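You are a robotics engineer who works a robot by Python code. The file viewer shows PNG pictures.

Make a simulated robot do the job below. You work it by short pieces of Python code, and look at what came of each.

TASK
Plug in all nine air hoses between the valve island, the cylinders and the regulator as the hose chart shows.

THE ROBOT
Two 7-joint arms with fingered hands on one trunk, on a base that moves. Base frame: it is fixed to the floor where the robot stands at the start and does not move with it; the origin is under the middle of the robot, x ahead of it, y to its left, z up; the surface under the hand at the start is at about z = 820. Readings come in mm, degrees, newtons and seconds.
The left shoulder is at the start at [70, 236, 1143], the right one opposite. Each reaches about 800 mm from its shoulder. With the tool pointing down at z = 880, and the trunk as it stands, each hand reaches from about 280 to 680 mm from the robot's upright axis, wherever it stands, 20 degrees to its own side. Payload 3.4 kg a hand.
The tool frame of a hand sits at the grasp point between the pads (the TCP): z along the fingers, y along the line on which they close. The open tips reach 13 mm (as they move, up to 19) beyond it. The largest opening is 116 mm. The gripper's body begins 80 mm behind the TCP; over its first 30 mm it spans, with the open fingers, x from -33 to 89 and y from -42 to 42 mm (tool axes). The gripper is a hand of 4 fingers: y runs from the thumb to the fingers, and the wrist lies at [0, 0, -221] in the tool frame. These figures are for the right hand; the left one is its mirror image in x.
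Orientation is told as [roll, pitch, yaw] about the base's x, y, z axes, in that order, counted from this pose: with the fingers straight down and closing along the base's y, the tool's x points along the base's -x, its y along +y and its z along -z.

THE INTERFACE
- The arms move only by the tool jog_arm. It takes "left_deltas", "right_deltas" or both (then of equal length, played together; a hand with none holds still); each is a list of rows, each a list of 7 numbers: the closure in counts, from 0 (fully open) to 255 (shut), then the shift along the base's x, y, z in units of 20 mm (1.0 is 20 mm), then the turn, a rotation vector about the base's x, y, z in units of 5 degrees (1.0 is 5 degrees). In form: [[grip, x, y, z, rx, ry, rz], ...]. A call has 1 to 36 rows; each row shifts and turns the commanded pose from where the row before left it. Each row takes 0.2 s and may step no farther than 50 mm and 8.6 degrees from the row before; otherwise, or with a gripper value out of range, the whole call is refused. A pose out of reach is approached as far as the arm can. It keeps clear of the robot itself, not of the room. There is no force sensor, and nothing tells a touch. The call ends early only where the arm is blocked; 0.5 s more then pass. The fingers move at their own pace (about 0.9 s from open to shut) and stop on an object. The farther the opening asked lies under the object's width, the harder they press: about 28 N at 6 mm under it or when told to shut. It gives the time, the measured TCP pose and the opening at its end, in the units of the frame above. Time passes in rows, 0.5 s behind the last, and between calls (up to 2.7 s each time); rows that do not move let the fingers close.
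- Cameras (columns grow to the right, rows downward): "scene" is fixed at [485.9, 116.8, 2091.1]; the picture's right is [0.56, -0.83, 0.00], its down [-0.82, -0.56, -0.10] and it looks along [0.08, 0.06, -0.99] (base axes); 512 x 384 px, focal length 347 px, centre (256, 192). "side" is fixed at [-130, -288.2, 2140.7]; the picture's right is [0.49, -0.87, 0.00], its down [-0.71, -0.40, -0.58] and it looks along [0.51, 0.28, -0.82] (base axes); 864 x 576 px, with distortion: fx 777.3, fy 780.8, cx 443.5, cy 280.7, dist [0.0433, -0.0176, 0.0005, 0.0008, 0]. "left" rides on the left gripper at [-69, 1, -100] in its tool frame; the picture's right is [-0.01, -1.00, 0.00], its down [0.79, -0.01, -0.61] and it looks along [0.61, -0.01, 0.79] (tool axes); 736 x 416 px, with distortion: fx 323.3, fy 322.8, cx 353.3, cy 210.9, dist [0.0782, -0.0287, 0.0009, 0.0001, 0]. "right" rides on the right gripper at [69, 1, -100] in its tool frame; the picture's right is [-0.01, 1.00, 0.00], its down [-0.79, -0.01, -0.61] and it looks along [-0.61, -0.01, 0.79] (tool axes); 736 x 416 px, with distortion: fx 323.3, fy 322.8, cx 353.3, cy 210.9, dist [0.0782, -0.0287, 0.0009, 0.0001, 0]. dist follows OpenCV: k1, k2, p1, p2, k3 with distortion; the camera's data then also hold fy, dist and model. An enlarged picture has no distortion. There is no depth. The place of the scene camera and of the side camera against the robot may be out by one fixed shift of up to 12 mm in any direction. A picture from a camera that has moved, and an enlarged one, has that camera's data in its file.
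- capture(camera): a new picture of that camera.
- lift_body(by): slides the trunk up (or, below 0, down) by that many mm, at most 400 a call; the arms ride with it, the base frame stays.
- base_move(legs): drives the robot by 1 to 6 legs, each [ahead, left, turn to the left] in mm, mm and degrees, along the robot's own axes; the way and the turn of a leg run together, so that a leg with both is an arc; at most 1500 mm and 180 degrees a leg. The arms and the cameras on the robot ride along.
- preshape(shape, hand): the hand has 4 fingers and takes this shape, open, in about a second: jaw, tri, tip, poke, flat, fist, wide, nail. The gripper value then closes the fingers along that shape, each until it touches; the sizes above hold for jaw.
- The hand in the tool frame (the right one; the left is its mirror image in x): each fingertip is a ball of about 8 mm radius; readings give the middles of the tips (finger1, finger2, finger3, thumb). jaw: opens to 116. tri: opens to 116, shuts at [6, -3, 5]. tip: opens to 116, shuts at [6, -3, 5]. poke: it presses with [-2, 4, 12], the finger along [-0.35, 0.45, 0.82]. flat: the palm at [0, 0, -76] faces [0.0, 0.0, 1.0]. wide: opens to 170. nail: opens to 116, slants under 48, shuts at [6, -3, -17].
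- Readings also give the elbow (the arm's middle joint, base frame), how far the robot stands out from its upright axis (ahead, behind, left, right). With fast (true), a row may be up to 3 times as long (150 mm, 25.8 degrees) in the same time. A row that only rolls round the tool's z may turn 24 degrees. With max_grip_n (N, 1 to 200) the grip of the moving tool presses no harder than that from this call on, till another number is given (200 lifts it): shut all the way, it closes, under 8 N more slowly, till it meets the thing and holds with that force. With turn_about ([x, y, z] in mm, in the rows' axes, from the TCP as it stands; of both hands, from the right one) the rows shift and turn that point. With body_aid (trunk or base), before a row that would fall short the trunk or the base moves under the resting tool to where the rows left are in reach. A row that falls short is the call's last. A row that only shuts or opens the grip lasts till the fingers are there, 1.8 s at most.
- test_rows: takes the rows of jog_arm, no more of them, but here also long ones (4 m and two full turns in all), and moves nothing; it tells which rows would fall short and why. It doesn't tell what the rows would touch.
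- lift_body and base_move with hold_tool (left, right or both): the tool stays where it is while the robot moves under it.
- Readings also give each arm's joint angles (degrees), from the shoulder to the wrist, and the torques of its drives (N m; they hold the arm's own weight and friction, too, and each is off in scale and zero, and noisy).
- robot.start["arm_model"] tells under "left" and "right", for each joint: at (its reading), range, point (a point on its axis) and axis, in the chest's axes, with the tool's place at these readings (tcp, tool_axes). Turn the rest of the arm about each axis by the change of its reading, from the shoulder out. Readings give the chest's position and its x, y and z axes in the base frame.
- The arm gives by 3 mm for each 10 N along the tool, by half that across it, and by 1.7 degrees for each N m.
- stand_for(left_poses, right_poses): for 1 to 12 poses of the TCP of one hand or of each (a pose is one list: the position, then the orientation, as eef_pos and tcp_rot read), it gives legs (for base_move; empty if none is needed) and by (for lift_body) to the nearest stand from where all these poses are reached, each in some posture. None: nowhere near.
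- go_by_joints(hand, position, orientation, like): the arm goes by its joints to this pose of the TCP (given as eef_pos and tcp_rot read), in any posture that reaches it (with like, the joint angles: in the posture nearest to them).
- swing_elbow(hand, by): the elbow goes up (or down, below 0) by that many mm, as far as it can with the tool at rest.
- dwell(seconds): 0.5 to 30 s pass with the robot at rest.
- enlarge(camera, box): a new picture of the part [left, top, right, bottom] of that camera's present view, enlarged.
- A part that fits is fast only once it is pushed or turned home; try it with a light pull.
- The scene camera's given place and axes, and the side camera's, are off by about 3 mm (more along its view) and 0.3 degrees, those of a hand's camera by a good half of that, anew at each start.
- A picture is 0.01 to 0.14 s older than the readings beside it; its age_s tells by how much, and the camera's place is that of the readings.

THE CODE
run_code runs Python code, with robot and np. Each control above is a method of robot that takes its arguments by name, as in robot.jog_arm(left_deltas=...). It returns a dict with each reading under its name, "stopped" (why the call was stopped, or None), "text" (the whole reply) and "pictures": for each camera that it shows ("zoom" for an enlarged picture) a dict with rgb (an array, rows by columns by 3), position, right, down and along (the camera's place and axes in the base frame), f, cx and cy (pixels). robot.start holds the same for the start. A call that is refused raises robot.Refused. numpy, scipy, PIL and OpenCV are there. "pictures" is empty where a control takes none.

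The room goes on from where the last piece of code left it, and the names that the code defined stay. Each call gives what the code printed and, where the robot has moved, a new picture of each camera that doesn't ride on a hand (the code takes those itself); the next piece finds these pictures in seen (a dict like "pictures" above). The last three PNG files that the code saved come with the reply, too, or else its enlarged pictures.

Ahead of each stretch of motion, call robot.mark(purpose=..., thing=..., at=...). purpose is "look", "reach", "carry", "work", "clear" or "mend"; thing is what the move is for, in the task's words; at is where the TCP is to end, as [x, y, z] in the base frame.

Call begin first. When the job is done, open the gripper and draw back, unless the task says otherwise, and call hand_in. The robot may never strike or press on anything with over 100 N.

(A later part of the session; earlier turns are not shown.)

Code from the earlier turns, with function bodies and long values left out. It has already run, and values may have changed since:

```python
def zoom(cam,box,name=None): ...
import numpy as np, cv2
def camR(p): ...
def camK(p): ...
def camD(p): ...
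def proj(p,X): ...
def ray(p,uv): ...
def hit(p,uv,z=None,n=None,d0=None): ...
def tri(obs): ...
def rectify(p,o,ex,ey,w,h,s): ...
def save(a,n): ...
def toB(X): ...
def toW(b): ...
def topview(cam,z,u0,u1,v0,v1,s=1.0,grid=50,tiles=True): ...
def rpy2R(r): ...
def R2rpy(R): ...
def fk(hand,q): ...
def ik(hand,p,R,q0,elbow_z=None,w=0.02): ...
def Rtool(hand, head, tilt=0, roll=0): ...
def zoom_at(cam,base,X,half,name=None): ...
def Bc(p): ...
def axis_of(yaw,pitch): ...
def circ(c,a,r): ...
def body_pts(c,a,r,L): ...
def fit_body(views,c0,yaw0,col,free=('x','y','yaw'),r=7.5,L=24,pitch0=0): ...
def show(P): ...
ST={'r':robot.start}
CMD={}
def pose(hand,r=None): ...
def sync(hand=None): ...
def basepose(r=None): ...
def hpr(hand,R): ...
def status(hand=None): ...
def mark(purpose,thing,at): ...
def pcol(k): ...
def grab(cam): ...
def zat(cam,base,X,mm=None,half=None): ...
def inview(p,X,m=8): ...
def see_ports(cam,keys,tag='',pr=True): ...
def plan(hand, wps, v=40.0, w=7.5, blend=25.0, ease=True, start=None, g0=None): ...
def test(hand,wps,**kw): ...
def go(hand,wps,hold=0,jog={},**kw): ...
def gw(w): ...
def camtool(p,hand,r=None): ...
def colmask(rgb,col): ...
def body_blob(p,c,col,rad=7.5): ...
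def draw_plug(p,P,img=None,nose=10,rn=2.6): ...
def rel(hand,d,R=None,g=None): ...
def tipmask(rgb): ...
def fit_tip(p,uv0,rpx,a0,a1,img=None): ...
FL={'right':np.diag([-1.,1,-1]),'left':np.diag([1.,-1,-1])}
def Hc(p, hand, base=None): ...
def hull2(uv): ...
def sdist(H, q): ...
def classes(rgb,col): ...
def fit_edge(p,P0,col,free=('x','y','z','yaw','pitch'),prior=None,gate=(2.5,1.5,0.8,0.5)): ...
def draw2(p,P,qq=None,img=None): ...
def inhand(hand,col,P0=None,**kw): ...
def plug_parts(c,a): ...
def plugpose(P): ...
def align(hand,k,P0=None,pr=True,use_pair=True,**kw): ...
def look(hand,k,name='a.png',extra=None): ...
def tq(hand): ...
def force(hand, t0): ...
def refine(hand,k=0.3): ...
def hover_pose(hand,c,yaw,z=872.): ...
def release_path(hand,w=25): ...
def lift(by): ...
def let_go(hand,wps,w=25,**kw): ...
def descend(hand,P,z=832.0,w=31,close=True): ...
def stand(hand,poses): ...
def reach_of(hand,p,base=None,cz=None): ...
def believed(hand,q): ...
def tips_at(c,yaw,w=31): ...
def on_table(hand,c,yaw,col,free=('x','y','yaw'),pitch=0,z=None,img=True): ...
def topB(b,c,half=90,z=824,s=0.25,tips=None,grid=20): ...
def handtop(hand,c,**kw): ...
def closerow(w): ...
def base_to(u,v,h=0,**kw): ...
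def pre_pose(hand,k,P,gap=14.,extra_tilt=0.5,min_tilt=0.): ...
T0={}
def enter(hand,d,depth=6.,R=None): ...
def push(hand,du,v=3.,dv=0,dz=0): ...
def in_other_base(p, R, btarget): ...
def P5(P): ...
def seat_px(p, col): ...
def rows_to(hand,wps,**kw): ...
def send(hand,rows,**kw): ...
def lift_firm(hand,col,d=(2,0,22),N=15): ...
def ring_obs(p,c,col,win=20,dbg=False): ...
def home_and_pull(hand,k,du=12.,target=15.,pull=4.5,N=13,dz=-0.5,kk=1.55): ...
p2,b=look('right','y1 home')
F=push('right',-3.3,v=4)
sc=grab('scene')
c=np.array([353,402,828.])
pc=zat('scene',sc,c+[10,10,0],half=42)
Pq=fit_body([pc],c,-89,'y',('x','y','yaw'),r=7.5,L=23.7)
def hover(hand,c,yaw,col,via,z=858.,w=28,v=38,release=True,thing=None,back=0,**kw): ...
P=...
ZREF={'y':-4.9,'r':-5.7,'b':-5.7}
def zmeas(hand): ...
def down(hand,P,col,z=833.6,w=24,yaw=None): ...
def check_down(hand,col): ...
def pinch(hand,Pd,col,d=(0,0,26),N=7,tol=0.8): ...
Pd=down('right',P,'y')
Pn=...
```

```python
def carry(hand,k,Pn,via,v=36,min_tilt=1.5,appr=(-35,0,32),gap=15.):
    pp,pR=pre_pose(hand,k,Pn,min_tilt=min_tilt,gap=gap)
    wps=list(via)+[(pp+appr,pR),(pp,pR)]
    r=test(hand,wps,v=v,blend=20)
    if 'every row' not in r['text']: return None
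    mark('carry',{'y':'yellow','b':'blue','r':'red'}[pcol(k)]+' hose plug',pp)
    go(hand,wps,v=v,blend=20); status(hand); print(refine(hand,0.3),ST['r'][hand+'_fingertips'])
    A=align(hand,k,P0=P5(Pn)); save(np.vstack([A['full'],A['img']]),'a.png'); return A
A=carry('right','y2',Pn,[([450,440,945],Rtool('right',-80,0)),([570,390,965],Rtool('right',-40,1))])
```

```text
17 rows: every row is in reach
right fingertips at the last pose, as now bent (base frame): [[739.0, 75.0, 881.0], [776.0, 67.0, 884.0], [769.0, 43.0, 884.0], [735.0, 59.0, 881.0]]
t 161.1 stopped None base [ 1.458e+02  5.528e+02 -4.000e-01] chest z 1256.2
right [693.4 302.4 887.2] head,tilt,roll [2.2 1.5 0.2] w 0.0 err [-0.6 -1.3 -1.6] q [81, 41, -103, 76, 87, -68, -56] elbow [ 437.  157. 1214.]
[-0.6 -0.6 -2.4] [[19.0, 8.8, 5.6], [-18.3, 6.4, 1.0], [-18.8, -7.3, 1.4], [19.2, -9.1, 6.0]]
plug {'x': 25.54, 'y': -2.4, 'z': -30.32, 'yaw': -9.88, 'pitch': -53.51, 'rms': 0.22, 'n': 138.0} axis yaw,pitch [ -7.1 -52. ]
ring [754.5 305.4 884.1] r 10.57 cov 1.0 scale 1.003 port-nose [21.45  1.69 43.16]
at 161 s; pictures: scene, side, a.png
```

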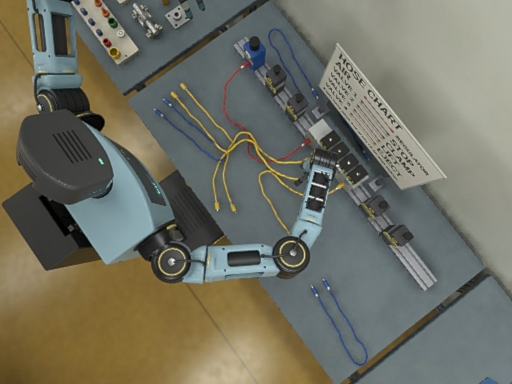

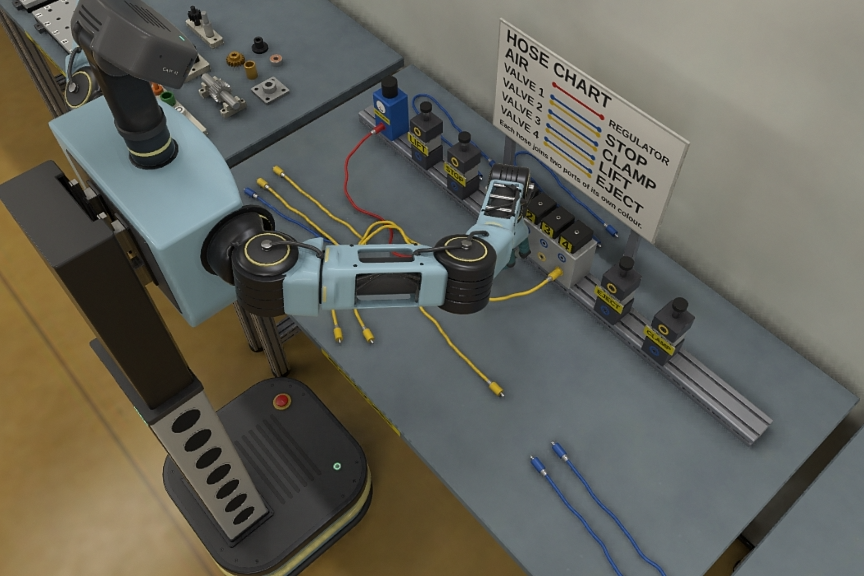

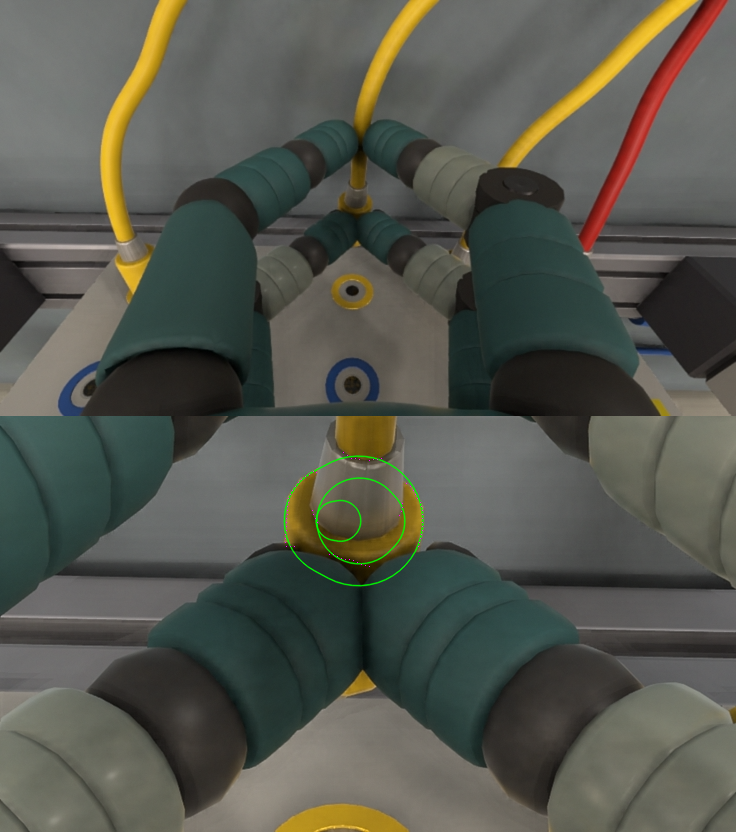

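```python
save(topview('scene',828,300,800,50,950,0.7,tiles=4),'a.png')
save(topview('side',828,300,800,50,950,0.7,tiles=4),'b.png')
```

```text
at 161 s; pictures: a.png, b.png
```

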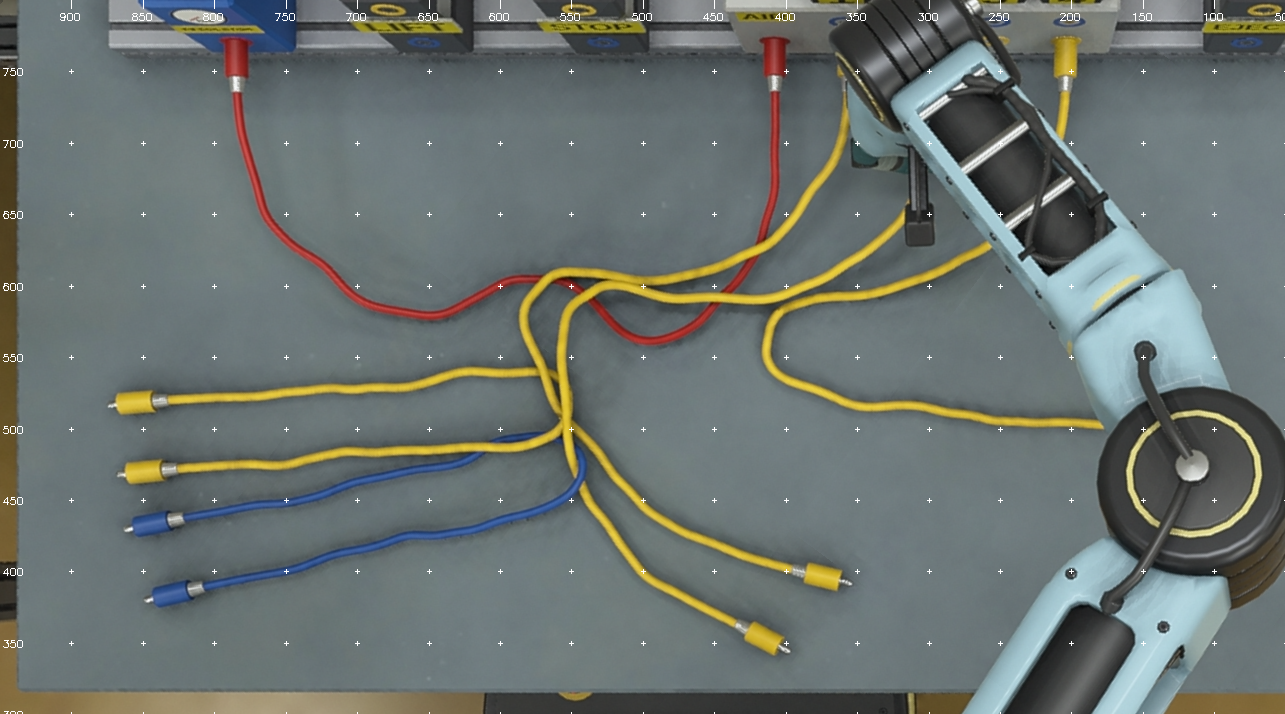

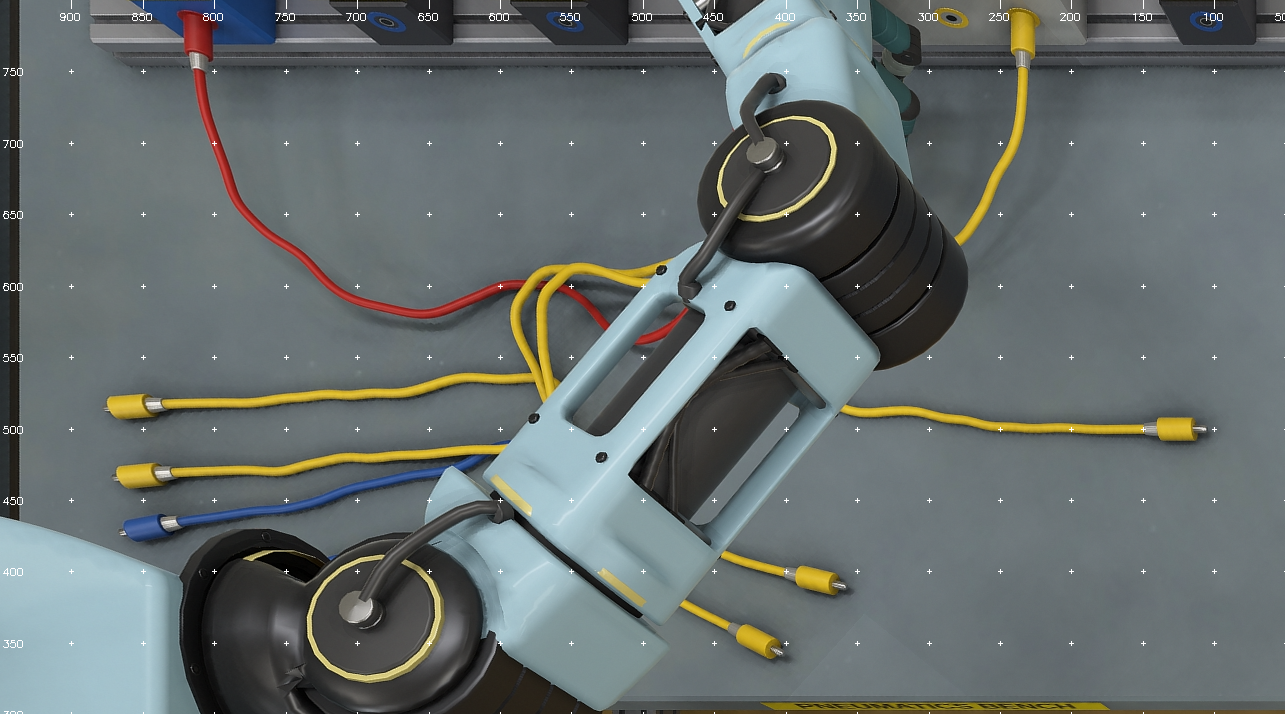

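```python
Rh=Rtool('right',-48,0,0); g=np.array([655,314,844.])
mark('mend','yellow hose plug',g)
wps=[(g+[3,-2,22],Rh),(g,Rh)]
r=test('right',wps,v=18)
if 'every row' in r['text']:
    send('right',rows_to('right',wps,v=18,blend=8)+[closerow(34)]); status('right'); print(refine('right',0.6))
    b=believed('right',grab('right')); save(b['rgb'],'a.png')
```

```text
9 rows: every row is in reach
right fingertips at the last pose, as now bent (base frame): [[722.0, 105.0, 837.0], [734.0, 69.0, 841.0], [722.0, 64.0, 841.0], [707.0, 98.0, 837.0]]
t 163.9 stopped None base [ 1.458e+02  5.528e+02 -4.000e-01] chest z 1256.6
right [654.9 314.2 845. ] head,tilt,roll [-47.9  -0.1   0.2] w 34.0 err [-0.1  0.2  1. ] q [76, 43, -104, 82, 83, -65, 0] elbow [ 427.  150. 1198.]
[-0.2  0.1  0.8]
at 164 s; pictures: scene, side, a.png
```

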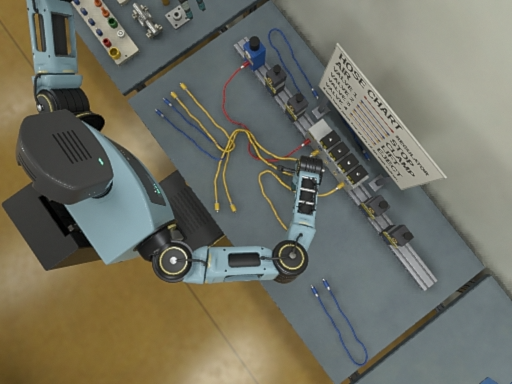

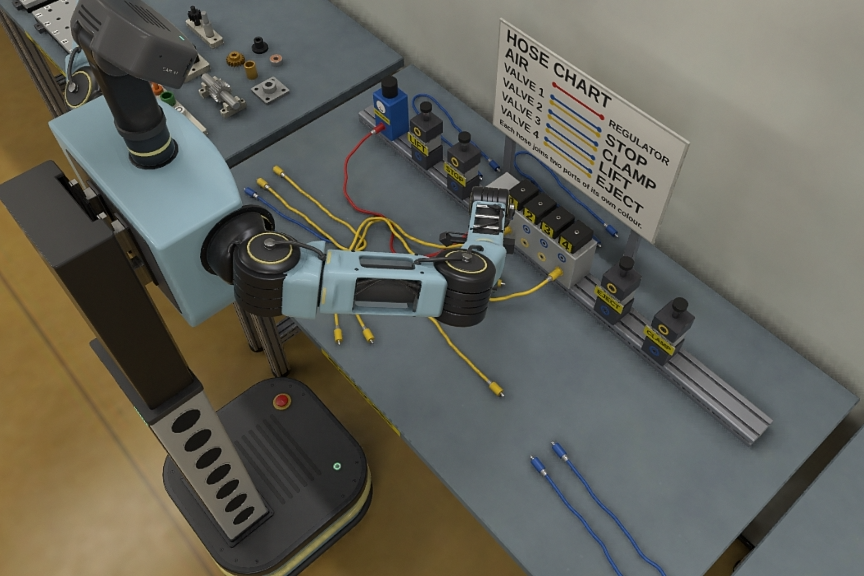

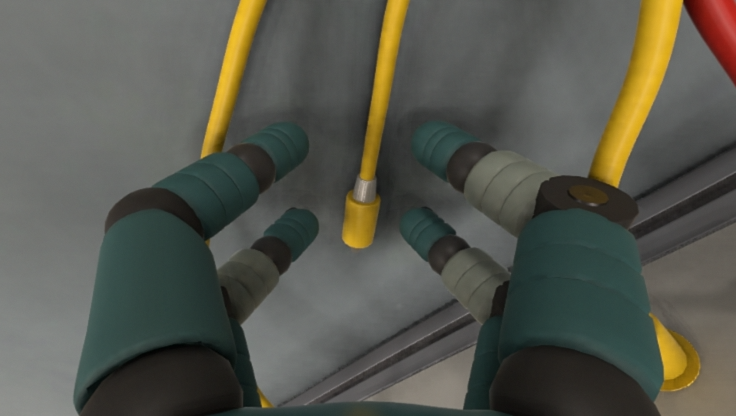

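```python
c=hit(b,(361,220),z=829); print(c)
P=on_table('right',c,-56,'y',free=('x','y','yaw','pitch'),pitch=-8,z=829.5)
```

```text
[671.61621336 296.98965447 829.        ]
plug {'x': 670.19, 'y': 298.1, 'z': 829.5, 'yaw': -54.84, 'pitch': 0.79, 'rms': 0.09, 'n': 317.0} free z,pitch 829.5 0.8
at 164 s; pictures: a.png
```

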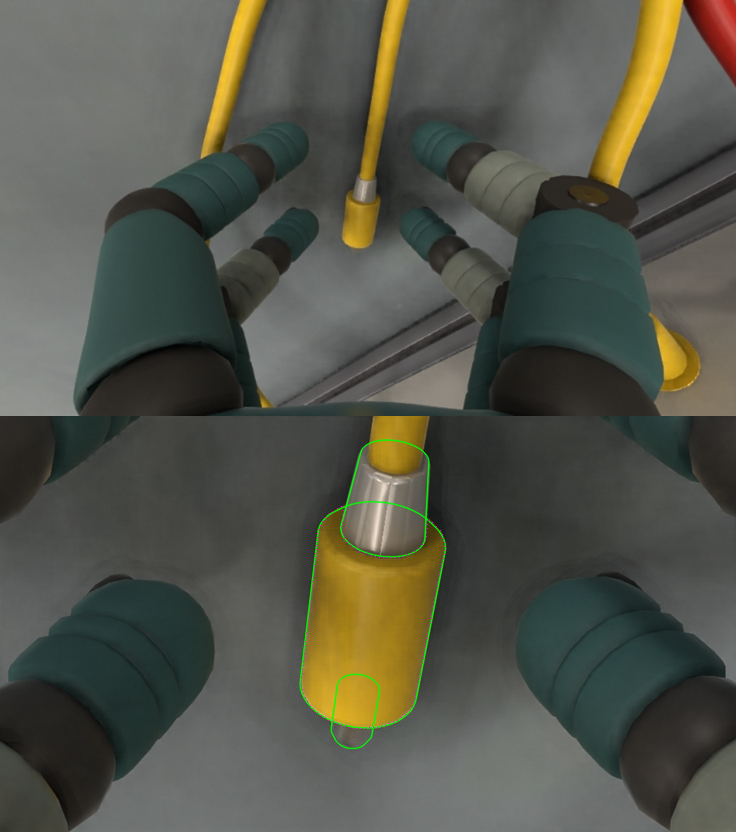

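```python
TILT=-2.5
P['x']+=0.7;P['y']-=1.0
Pd=down('right',P,'y',z=833.9,w=22)
def front_row(P,p):
    c,a=plugpose(P); return round(float(proj(p,plug_parts(c,a)[0])[:,1].max()),1)
send('right',[[255.,0,0,0,0,0,0]],max_grip_n=5); print(ST['r']['t'],ST['r']['right_fingertips'],force('right',T0['right']),round(zmeas('right'),1))
Pa,p,b,qq=inhand('right','y'); print(show(Pa),front_row(Pa,p),front_row(Pd,p))
save(np.vstack([b['rgb'],draw2(p,Pa,qq)]),'b.png')
```

```text
down {'x': 25.71, 'y': -0.38, 'z': -5.73, 'yaw': -1.65, 'pitch': 5.09, 'rms': 0.14, 'n': 361.0} z 834.6 F [-0.8 -0.  -2.5]
166.6 [[19.1, 9.1, 6.0], [-19.0, 11.8, 3.5], [-19.5, -14.2, 4.9], [18.2, -8.7, 6.0]] [-0.2  0.5 -2.9] 834.9
{'x': 23.27, 'y': -1.64, 'z': -3.93, 'yaw': -2.15, 'pitch': 7.33, 'rms': 0.14, 'n': 256.0} 366.4 368.3
at 167 s; pictures: scene, side, a.png, b.png
```

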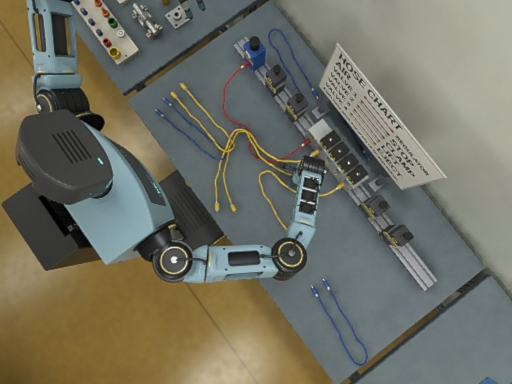

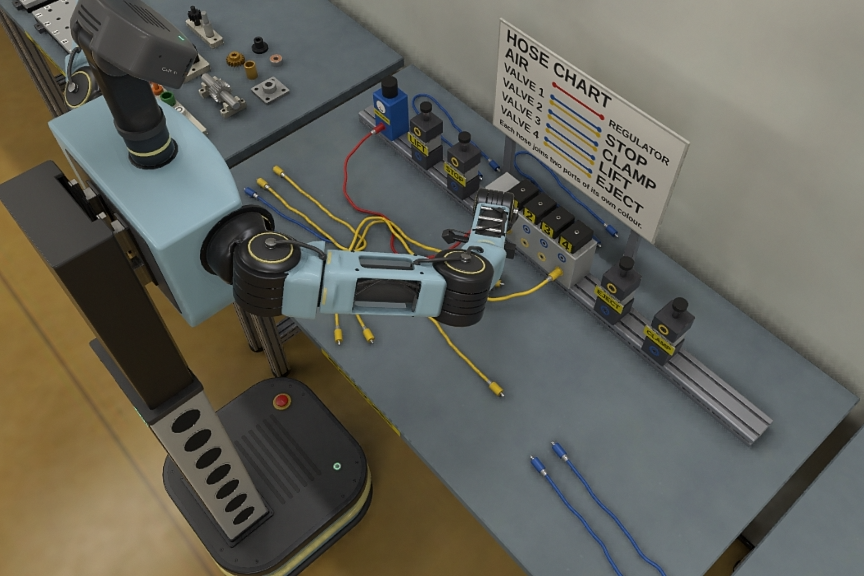

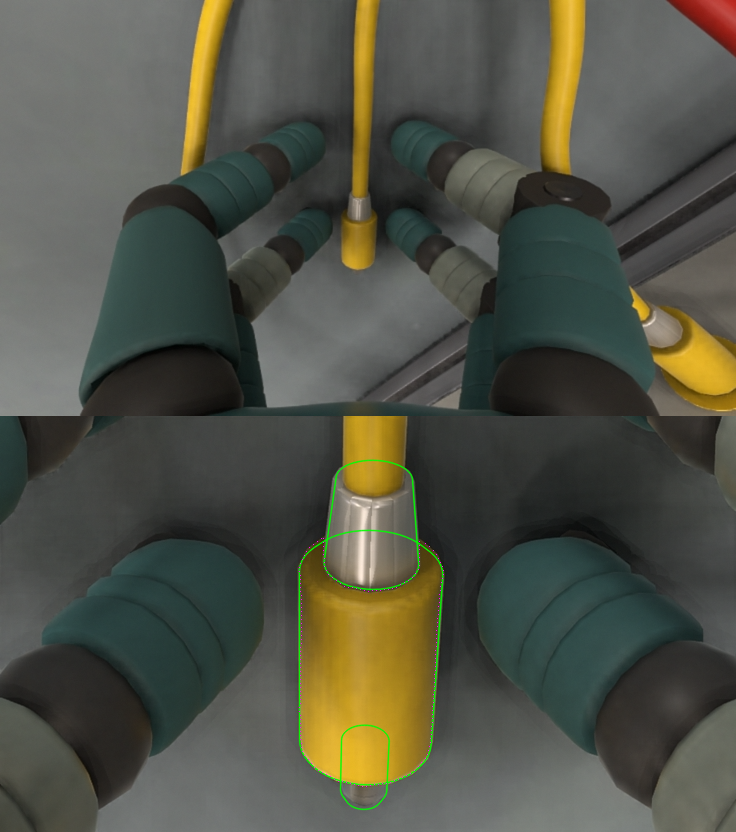

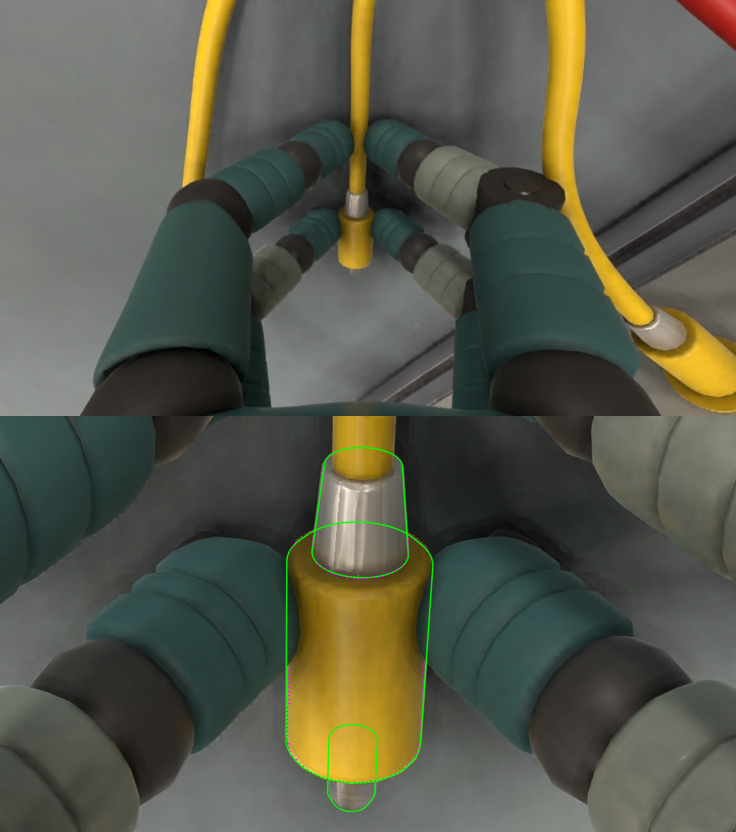

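```python
mark('carry','yellow hose plug',[694,304,886])
send('right',rows_to('right',[rel('right',[0,0,8]),rel('right',[2,-3,30],Rtool('right',-42,-1))],v=10,ease=False)); print(ST['r']['right_fingertips'])
Pn,p,b,qq=inhand('right','y',P5(Pa)); print(show(Pn),front_row(Pn,p))
save(np.vstack([b['rgb'],draw2(p,Pn,qq)]),'b.png')
if Pn['rms']<0.2 and Pn['n']>150 and Pn['z']>-8:
    A=carry('right','y2',Pn,[],v=20,min_tilt=-0.5,appr=(-22,-3,5)); print(front_row(A['P'],p))
```

```text
[[19.9, 10.1, 6.4], [-18.7, 11.6, 5.1], [-19.5, -14.2, 4.9], [18.2, -8.7, 6.0]]
{'x': 23.83, 'y': -1.57, 'z': -4.69, 'yaw': -1.53, 'pitch': 7.71, 'rms': 0.11, 'n': 251.0} 364.8
8 rows: every row is in reach
right fingertips at the last pose, as now bent (base frame): [[741.0, 78.0, 879.0], [778.0, 68.0, 880.0], [770.0, 43.0, 879.0], [736.0, 59.0, 879.0]]
t 170.4 stopped None base [ 1.458e+02  5.528e+02 -4.000e-01] chest z 1253.9
right [694.1 305.  885.1] head,tilt,roll [ 1.4 -0.5  0.3] w 0.1 err [-0.7  0.1 -0.7] q [81, 39, -103, 73, 89, -70, -57] elbow [ 441.  165. 1212.]
[-0.9  0.2 -0.1] [[19.9, 10.1, 6.4], [-18.7, 11.6, 5.1], [-19.5, -14.2, 4.9], [18.2, -8.7, 6.0]]
plug {'x': 24.05, 'y': -1.57, 'z': -5.05, 'yaw': -1.29, 'pitch': 7.4, 'rms': 0.15, 'n': 251.0} axis yaw,pitch [0.2 6.8]
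ring [754.5 304.9 885.8] r 10.56 cov 1.0 scale 1.0 port-nose [15.32 -2.24  1.38]
363.6
at 170 s; pictures: scene, side, b.png, a.png
```

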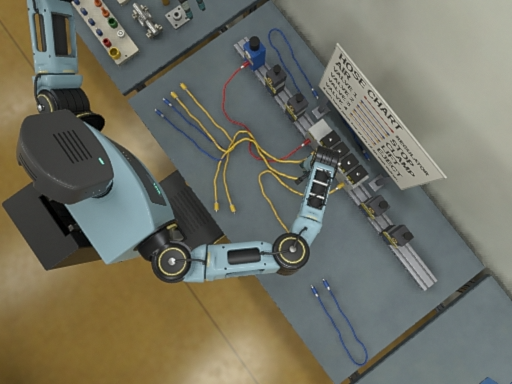

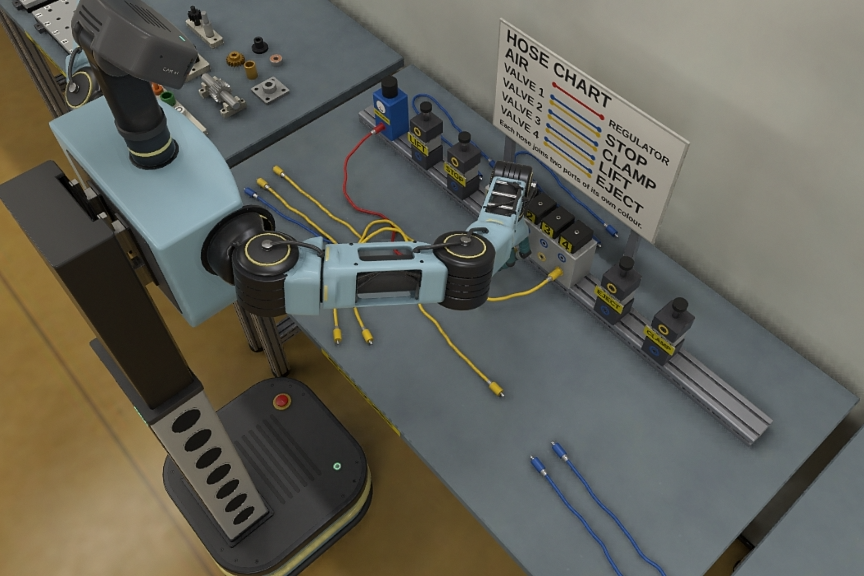

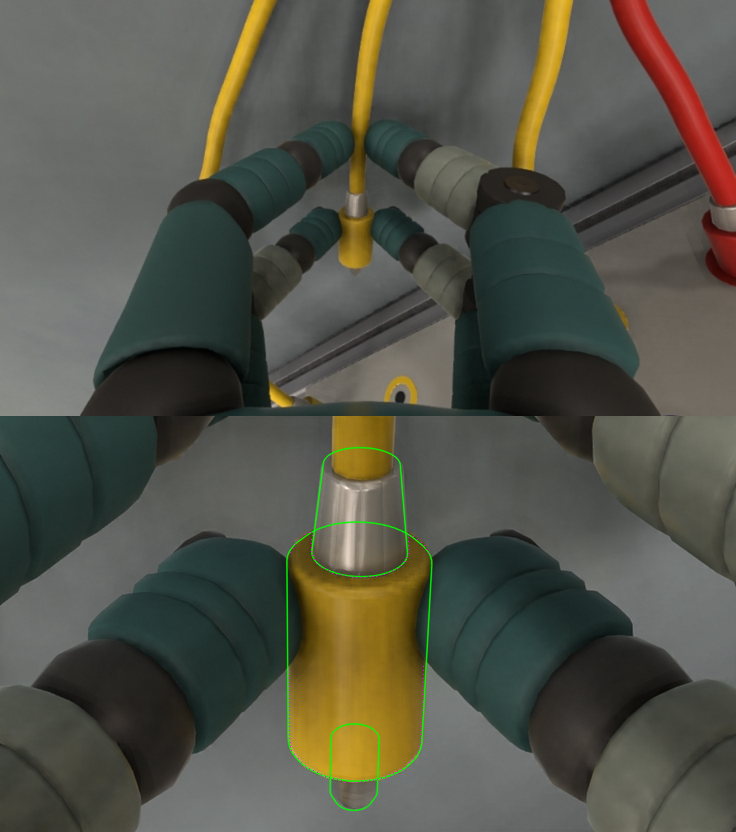

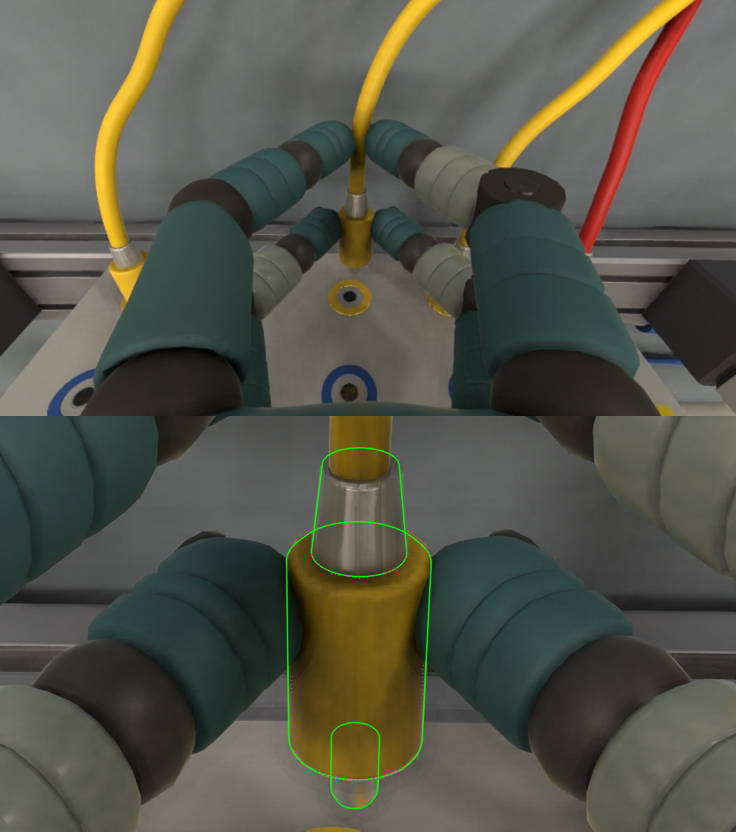

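```python
def enter(hand,d,depth=6.,rise=0.):
    d=np.array(d,float); T0[hand]=tq(hand); p0=CMD[hand][0].copy()
    rows=rows_to(hand,[(p0+[max(d[0]-4,0.5),d[1],d[2]],)],v=6,ease=False)
    rows+=rows_to(hand,[(p0+[d[0]+2,d[1],d[2]],),(p0+[d[0]+depth,d[1],d[2]+rise],)],v=3.5,ease=False,blend=0.5)
    send(hand,rows); status(hand); F=force(hand,T0[hand]); print(ST['r'][hand+'_fingertips'],'F',F); return F
mark('work','yellow hose plug into valve 2',[720,303,889])
enter('right',[15.3,-2.2,1.1],depth=6.5,rise=1.5)
p1,b=look('right','y2 in')
```

```text
t 171.9 stopped None base [ 1.457e+02  5.529e+02 -5.000e-01] chest z 1253.4
right [713.1 302.8 886.1] head,tilt,roll [ 1.4 -0.6  0.3] w 0.0 err [-3.3 -0.  -2.2] q [80, 35, -101, 64, 90, -72, -62] elbow [ 448.  186. 1205.]
[[19.9, 10.1, 6.4], [-18.7, 11.6, 5.1], [-19.5, -14.2, 4.9], [18.2, -8.7, 6.0]] F [5.3 0.3 1.1]
at 172 s; pictures: scene, side, a.png
```

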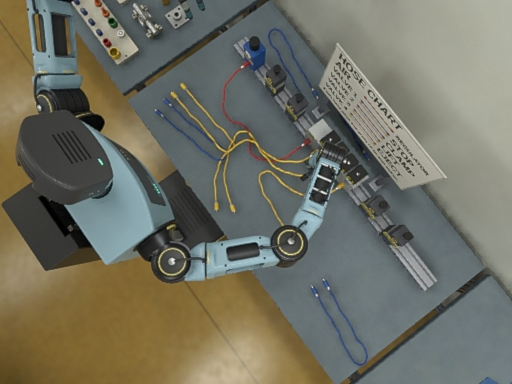

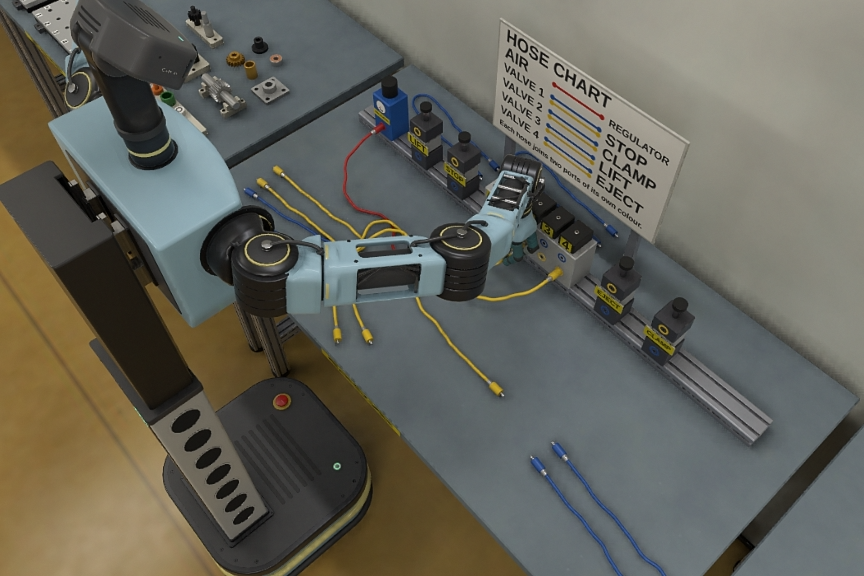

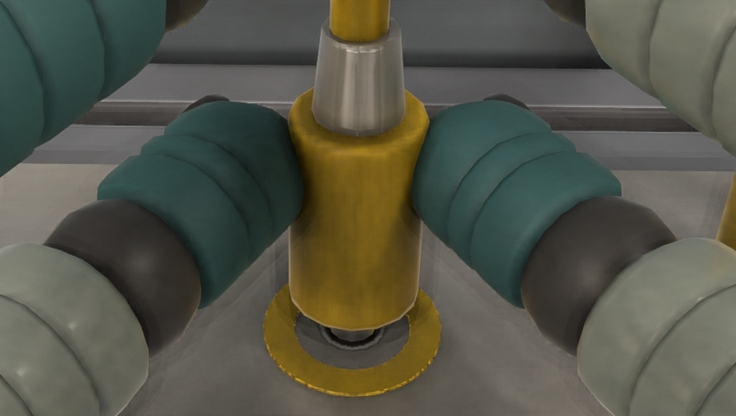

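```python
def home(hand,k,du=12.,dz=0.,N=13,target=15.):
    p0=CMD[hand][0].copy()
    send(hand,rows_to(hand,[(p0+[du*0.3,0,dz*0.8],),(p0+[du,0,dz],)],v=3.2,ease=False,blend=0.5),max_grip_n=N)
    F=force(hand,T0[hand]); print('home F',F,pose(hand)[0].round(1),hpr(hand,pose(hand)[1]).round(1))
    if F[0]<target-1.5: F=push(hand,min(3.5,(target-F[0])/1.4))
    p2,b=look(hand,k+' home'); return F,p2
def pull(hand,k,F,p2=None,name='a.png'):
    F=push(hand,-min(12.0,(F[0]+3.5)/1.55),v=5)
    if F[0]>-2: F=push(hand,-(F[0]+3.5)/1.9,v=5)
    p3,b=look(hand,k+' pull',name=name,extra=None if p2 is None else p2['rgb']); return F
F,p2=home('right','y2',12.5,3.2)
```

```text
home F [19.8 -0.4  1.6] [722.  302.4 889.2] [ 1.4 -1.3  0.2]
at 173 s; pictures: scene, side, a.png
```

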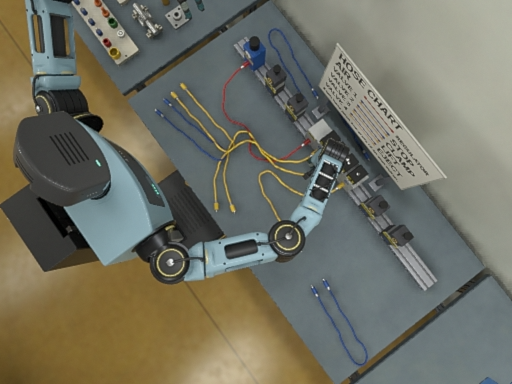

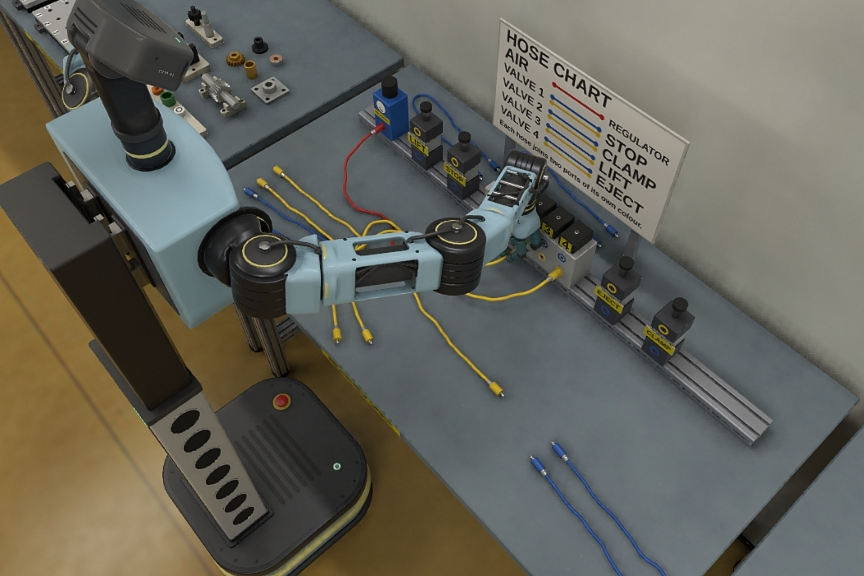

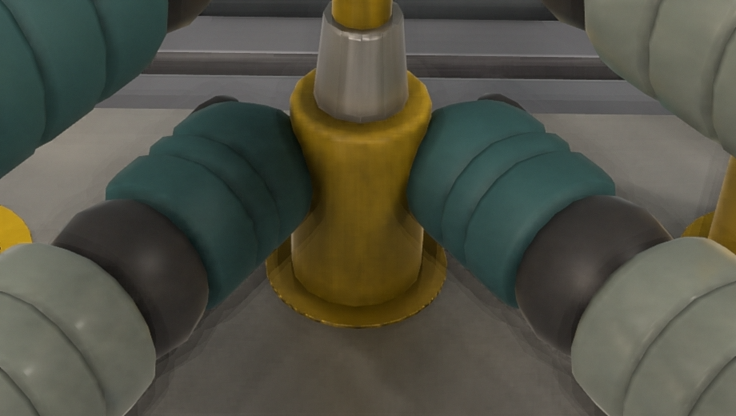

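```python
F=pull('right','y2',F,p2)
BT=(170,238,0)
pn,Rn=in_other_base([497,-68,945],Rtool('right',83,TILT),BT); print(pn)
p0,Rc=CMD['right']
wps=[(p0+[-8,0,20],Rc,gw(27)),(p0+[-60,-5,55],Rc),(pn,Rn,gw(28))]
r=test('right',wps,v=38)
```

```text
push -12.0 F [-5.1  0.7  3.1] tcp [721.4 303.1 889.6] None
[471.04234616 244.5362469  945.        ]
15 rows: every row is in reach
right fingertips at the last pose, as now bent (base frame): [[509.0, 65.0, 939.0], [524.0, 100.0, 938.0], [546.0, 89.0, 938.0], [525.0, 58.0, 939.0]]
at 174 s; pictures: scene, side, a.png
```

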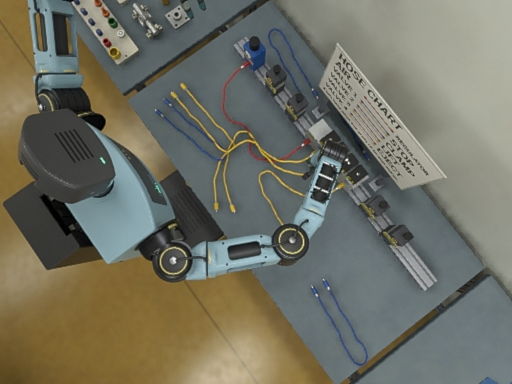

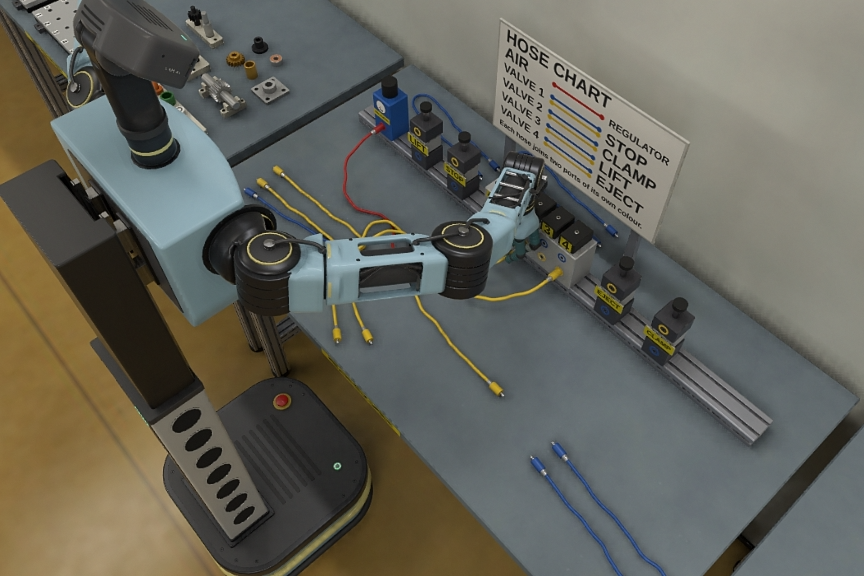

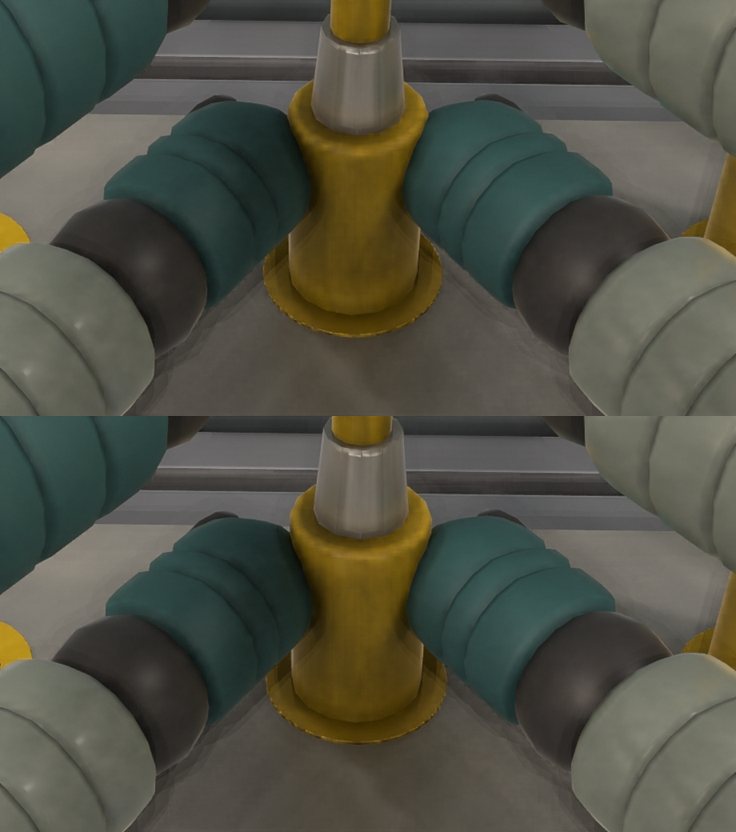

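```python
mark('clear','yellow hose plug',pn)
let_go('right',wps,v=38,blend=15)
mark('reach','yellow hose plug',[519,830,860])
base_to(*BT); status()
sc=grab('scene')
def scene_plug(c,yaw,col,cam='scene',show_img=None,w=24):
    sc=grab(cam); c=np.array([c[0],c[1],828.]); pc=zat(cam,sc,c-20*axis_of(yaw,0),half=42 if cam=='scene' else 72)
    Pq=fit_body([pc],c,yaw,col,('x','y','yaw'),r=7.5,L=23.7); print(cam,show(Pq))
    if show_img: save(topB(pc,c-20*axis_of(yaw,0),half=80,z=826,s=0.3,tips=tips_at([Pq['x'],Pq['y']],Pq['yaw'],w)),show_img)
    return Pq
save(topview('scene',828,300,1000,-350,950,1.0,tiles=4),'a.png')
Pq=scene_plug([519,856],93,'y',show_img='b.png')
g,Rh=hover_pose('left',[Pq['x'],Pq['y']],Pq['yaw'],862)
p0=CMD['left'][0]
wps=[(p0+(g+[0,-30,60]-p0)*t,Rtool('left',-180+(Pq['yaw']+180)*t,0),gw(116-88*t)) for t in(0.33,0.66,1.0)]+[(g,Rh)]
r=test('left',wps,v=40,w=8.3)
```

```text
t 181.4 stopped None base [174.  240.2   0.3] chest z 1255.4
left [ 643.3  527.3 1291.7] head,tilt,roll [-1.799e+02  1.000e-01  0.000e+00] w 115.8 err [-0.3 -1.   1. ] q [128, 49, -97, 80, -68, 115, -55] elbow [ 403.  664. 1376.]
right [497.1 -69.  942.7] head,tilt,roll [82.8 -2.2  0.3] w 28.9 err [-1.7 -1.4 -1.9] q [87, 86, -107, 135, 75, -78, -122] elbow [ 287. -264. 1246.]
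scene {'x': 518.59, 'y': 854.21, 'z': 828.0, 'yaw': 95.22, 'pitch': 0.0, 'r': 7.5, 'L': 23.7, 'rms': 0.48}
36 rows: every row is in reach
left fingertips at the last pose, as now bent (base frame): [[822.0, 581.0, 858.0], [831.0, 618.0, 856.0], [703.0, 649.0, 856.0], [694.0, 613.0, 858.0]]
at 181 s; pictures: scene, side, a.png, b.png
```

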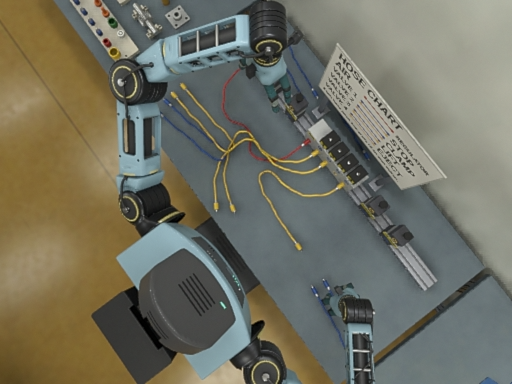

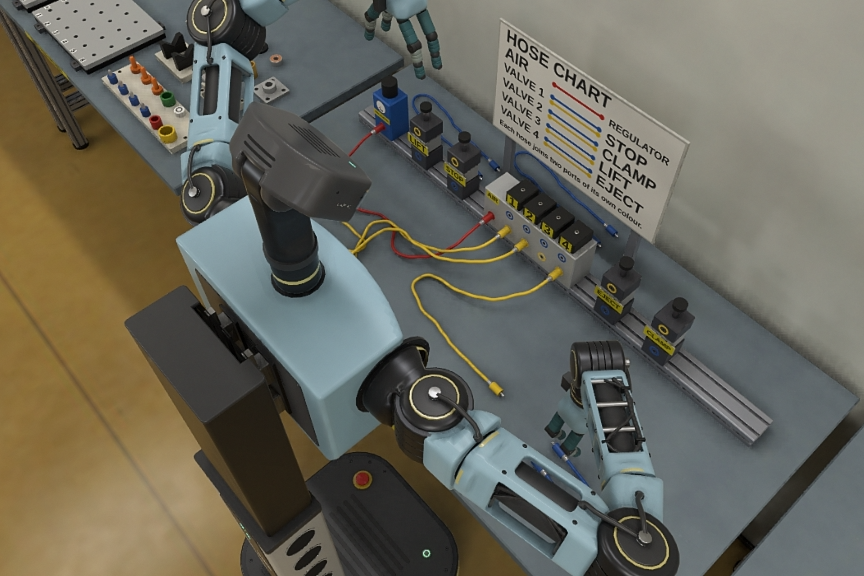

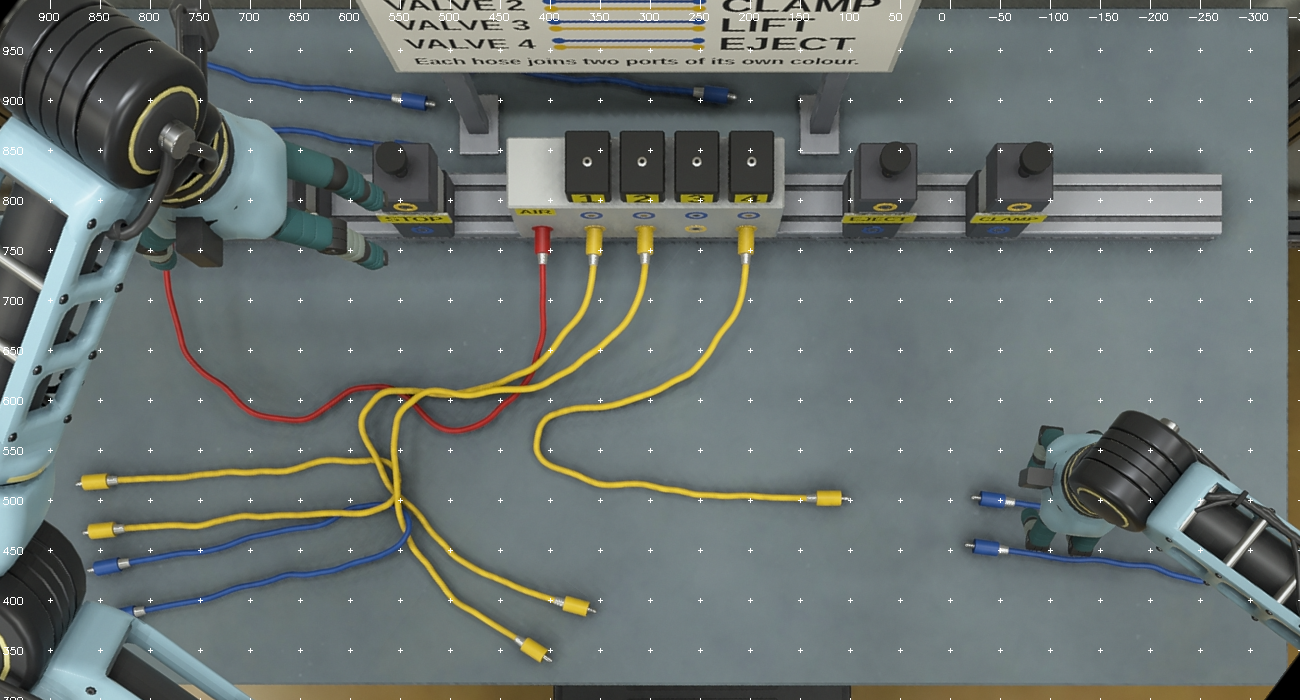

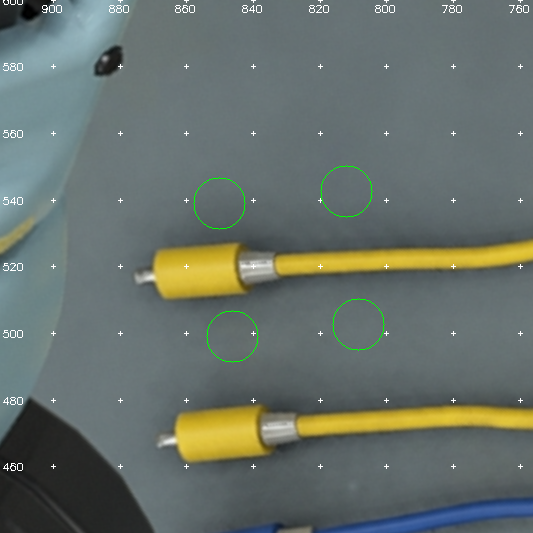

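```python
mark('reach','yellow hose plug',g)
go('left',wps,v=40,w=8.3); status('left'); print(refine('left',0.7),ST['r']['left_fingertips'])
zzl=zoom('left',[270,105,450,260]); b=grab('left')
save(np.vstack([b['rgb'],zzl['rgb']]),'a.png')
```

```text
t 192.4 stopped None base [174.  240.2   0.3] chest z 1255.9
left [521.7 831.3 862.1] head,tilt,roll [95.4 -2.5  0.1] w 27.5 err [0.8 2.  0.1] q [-46, 102, 0, 77, -62, 49, 166] elbow [ 302.  744. 1274.]
[-0.1  1.2  0.1] [[-18.5, 21.9, 4.4], [18.7, 22.1, 4.1], [19.4, -21.7, 5.1], [-18.6, -22.2, 5.6]]
at 192 s; pictures: scene, side, a.png
```

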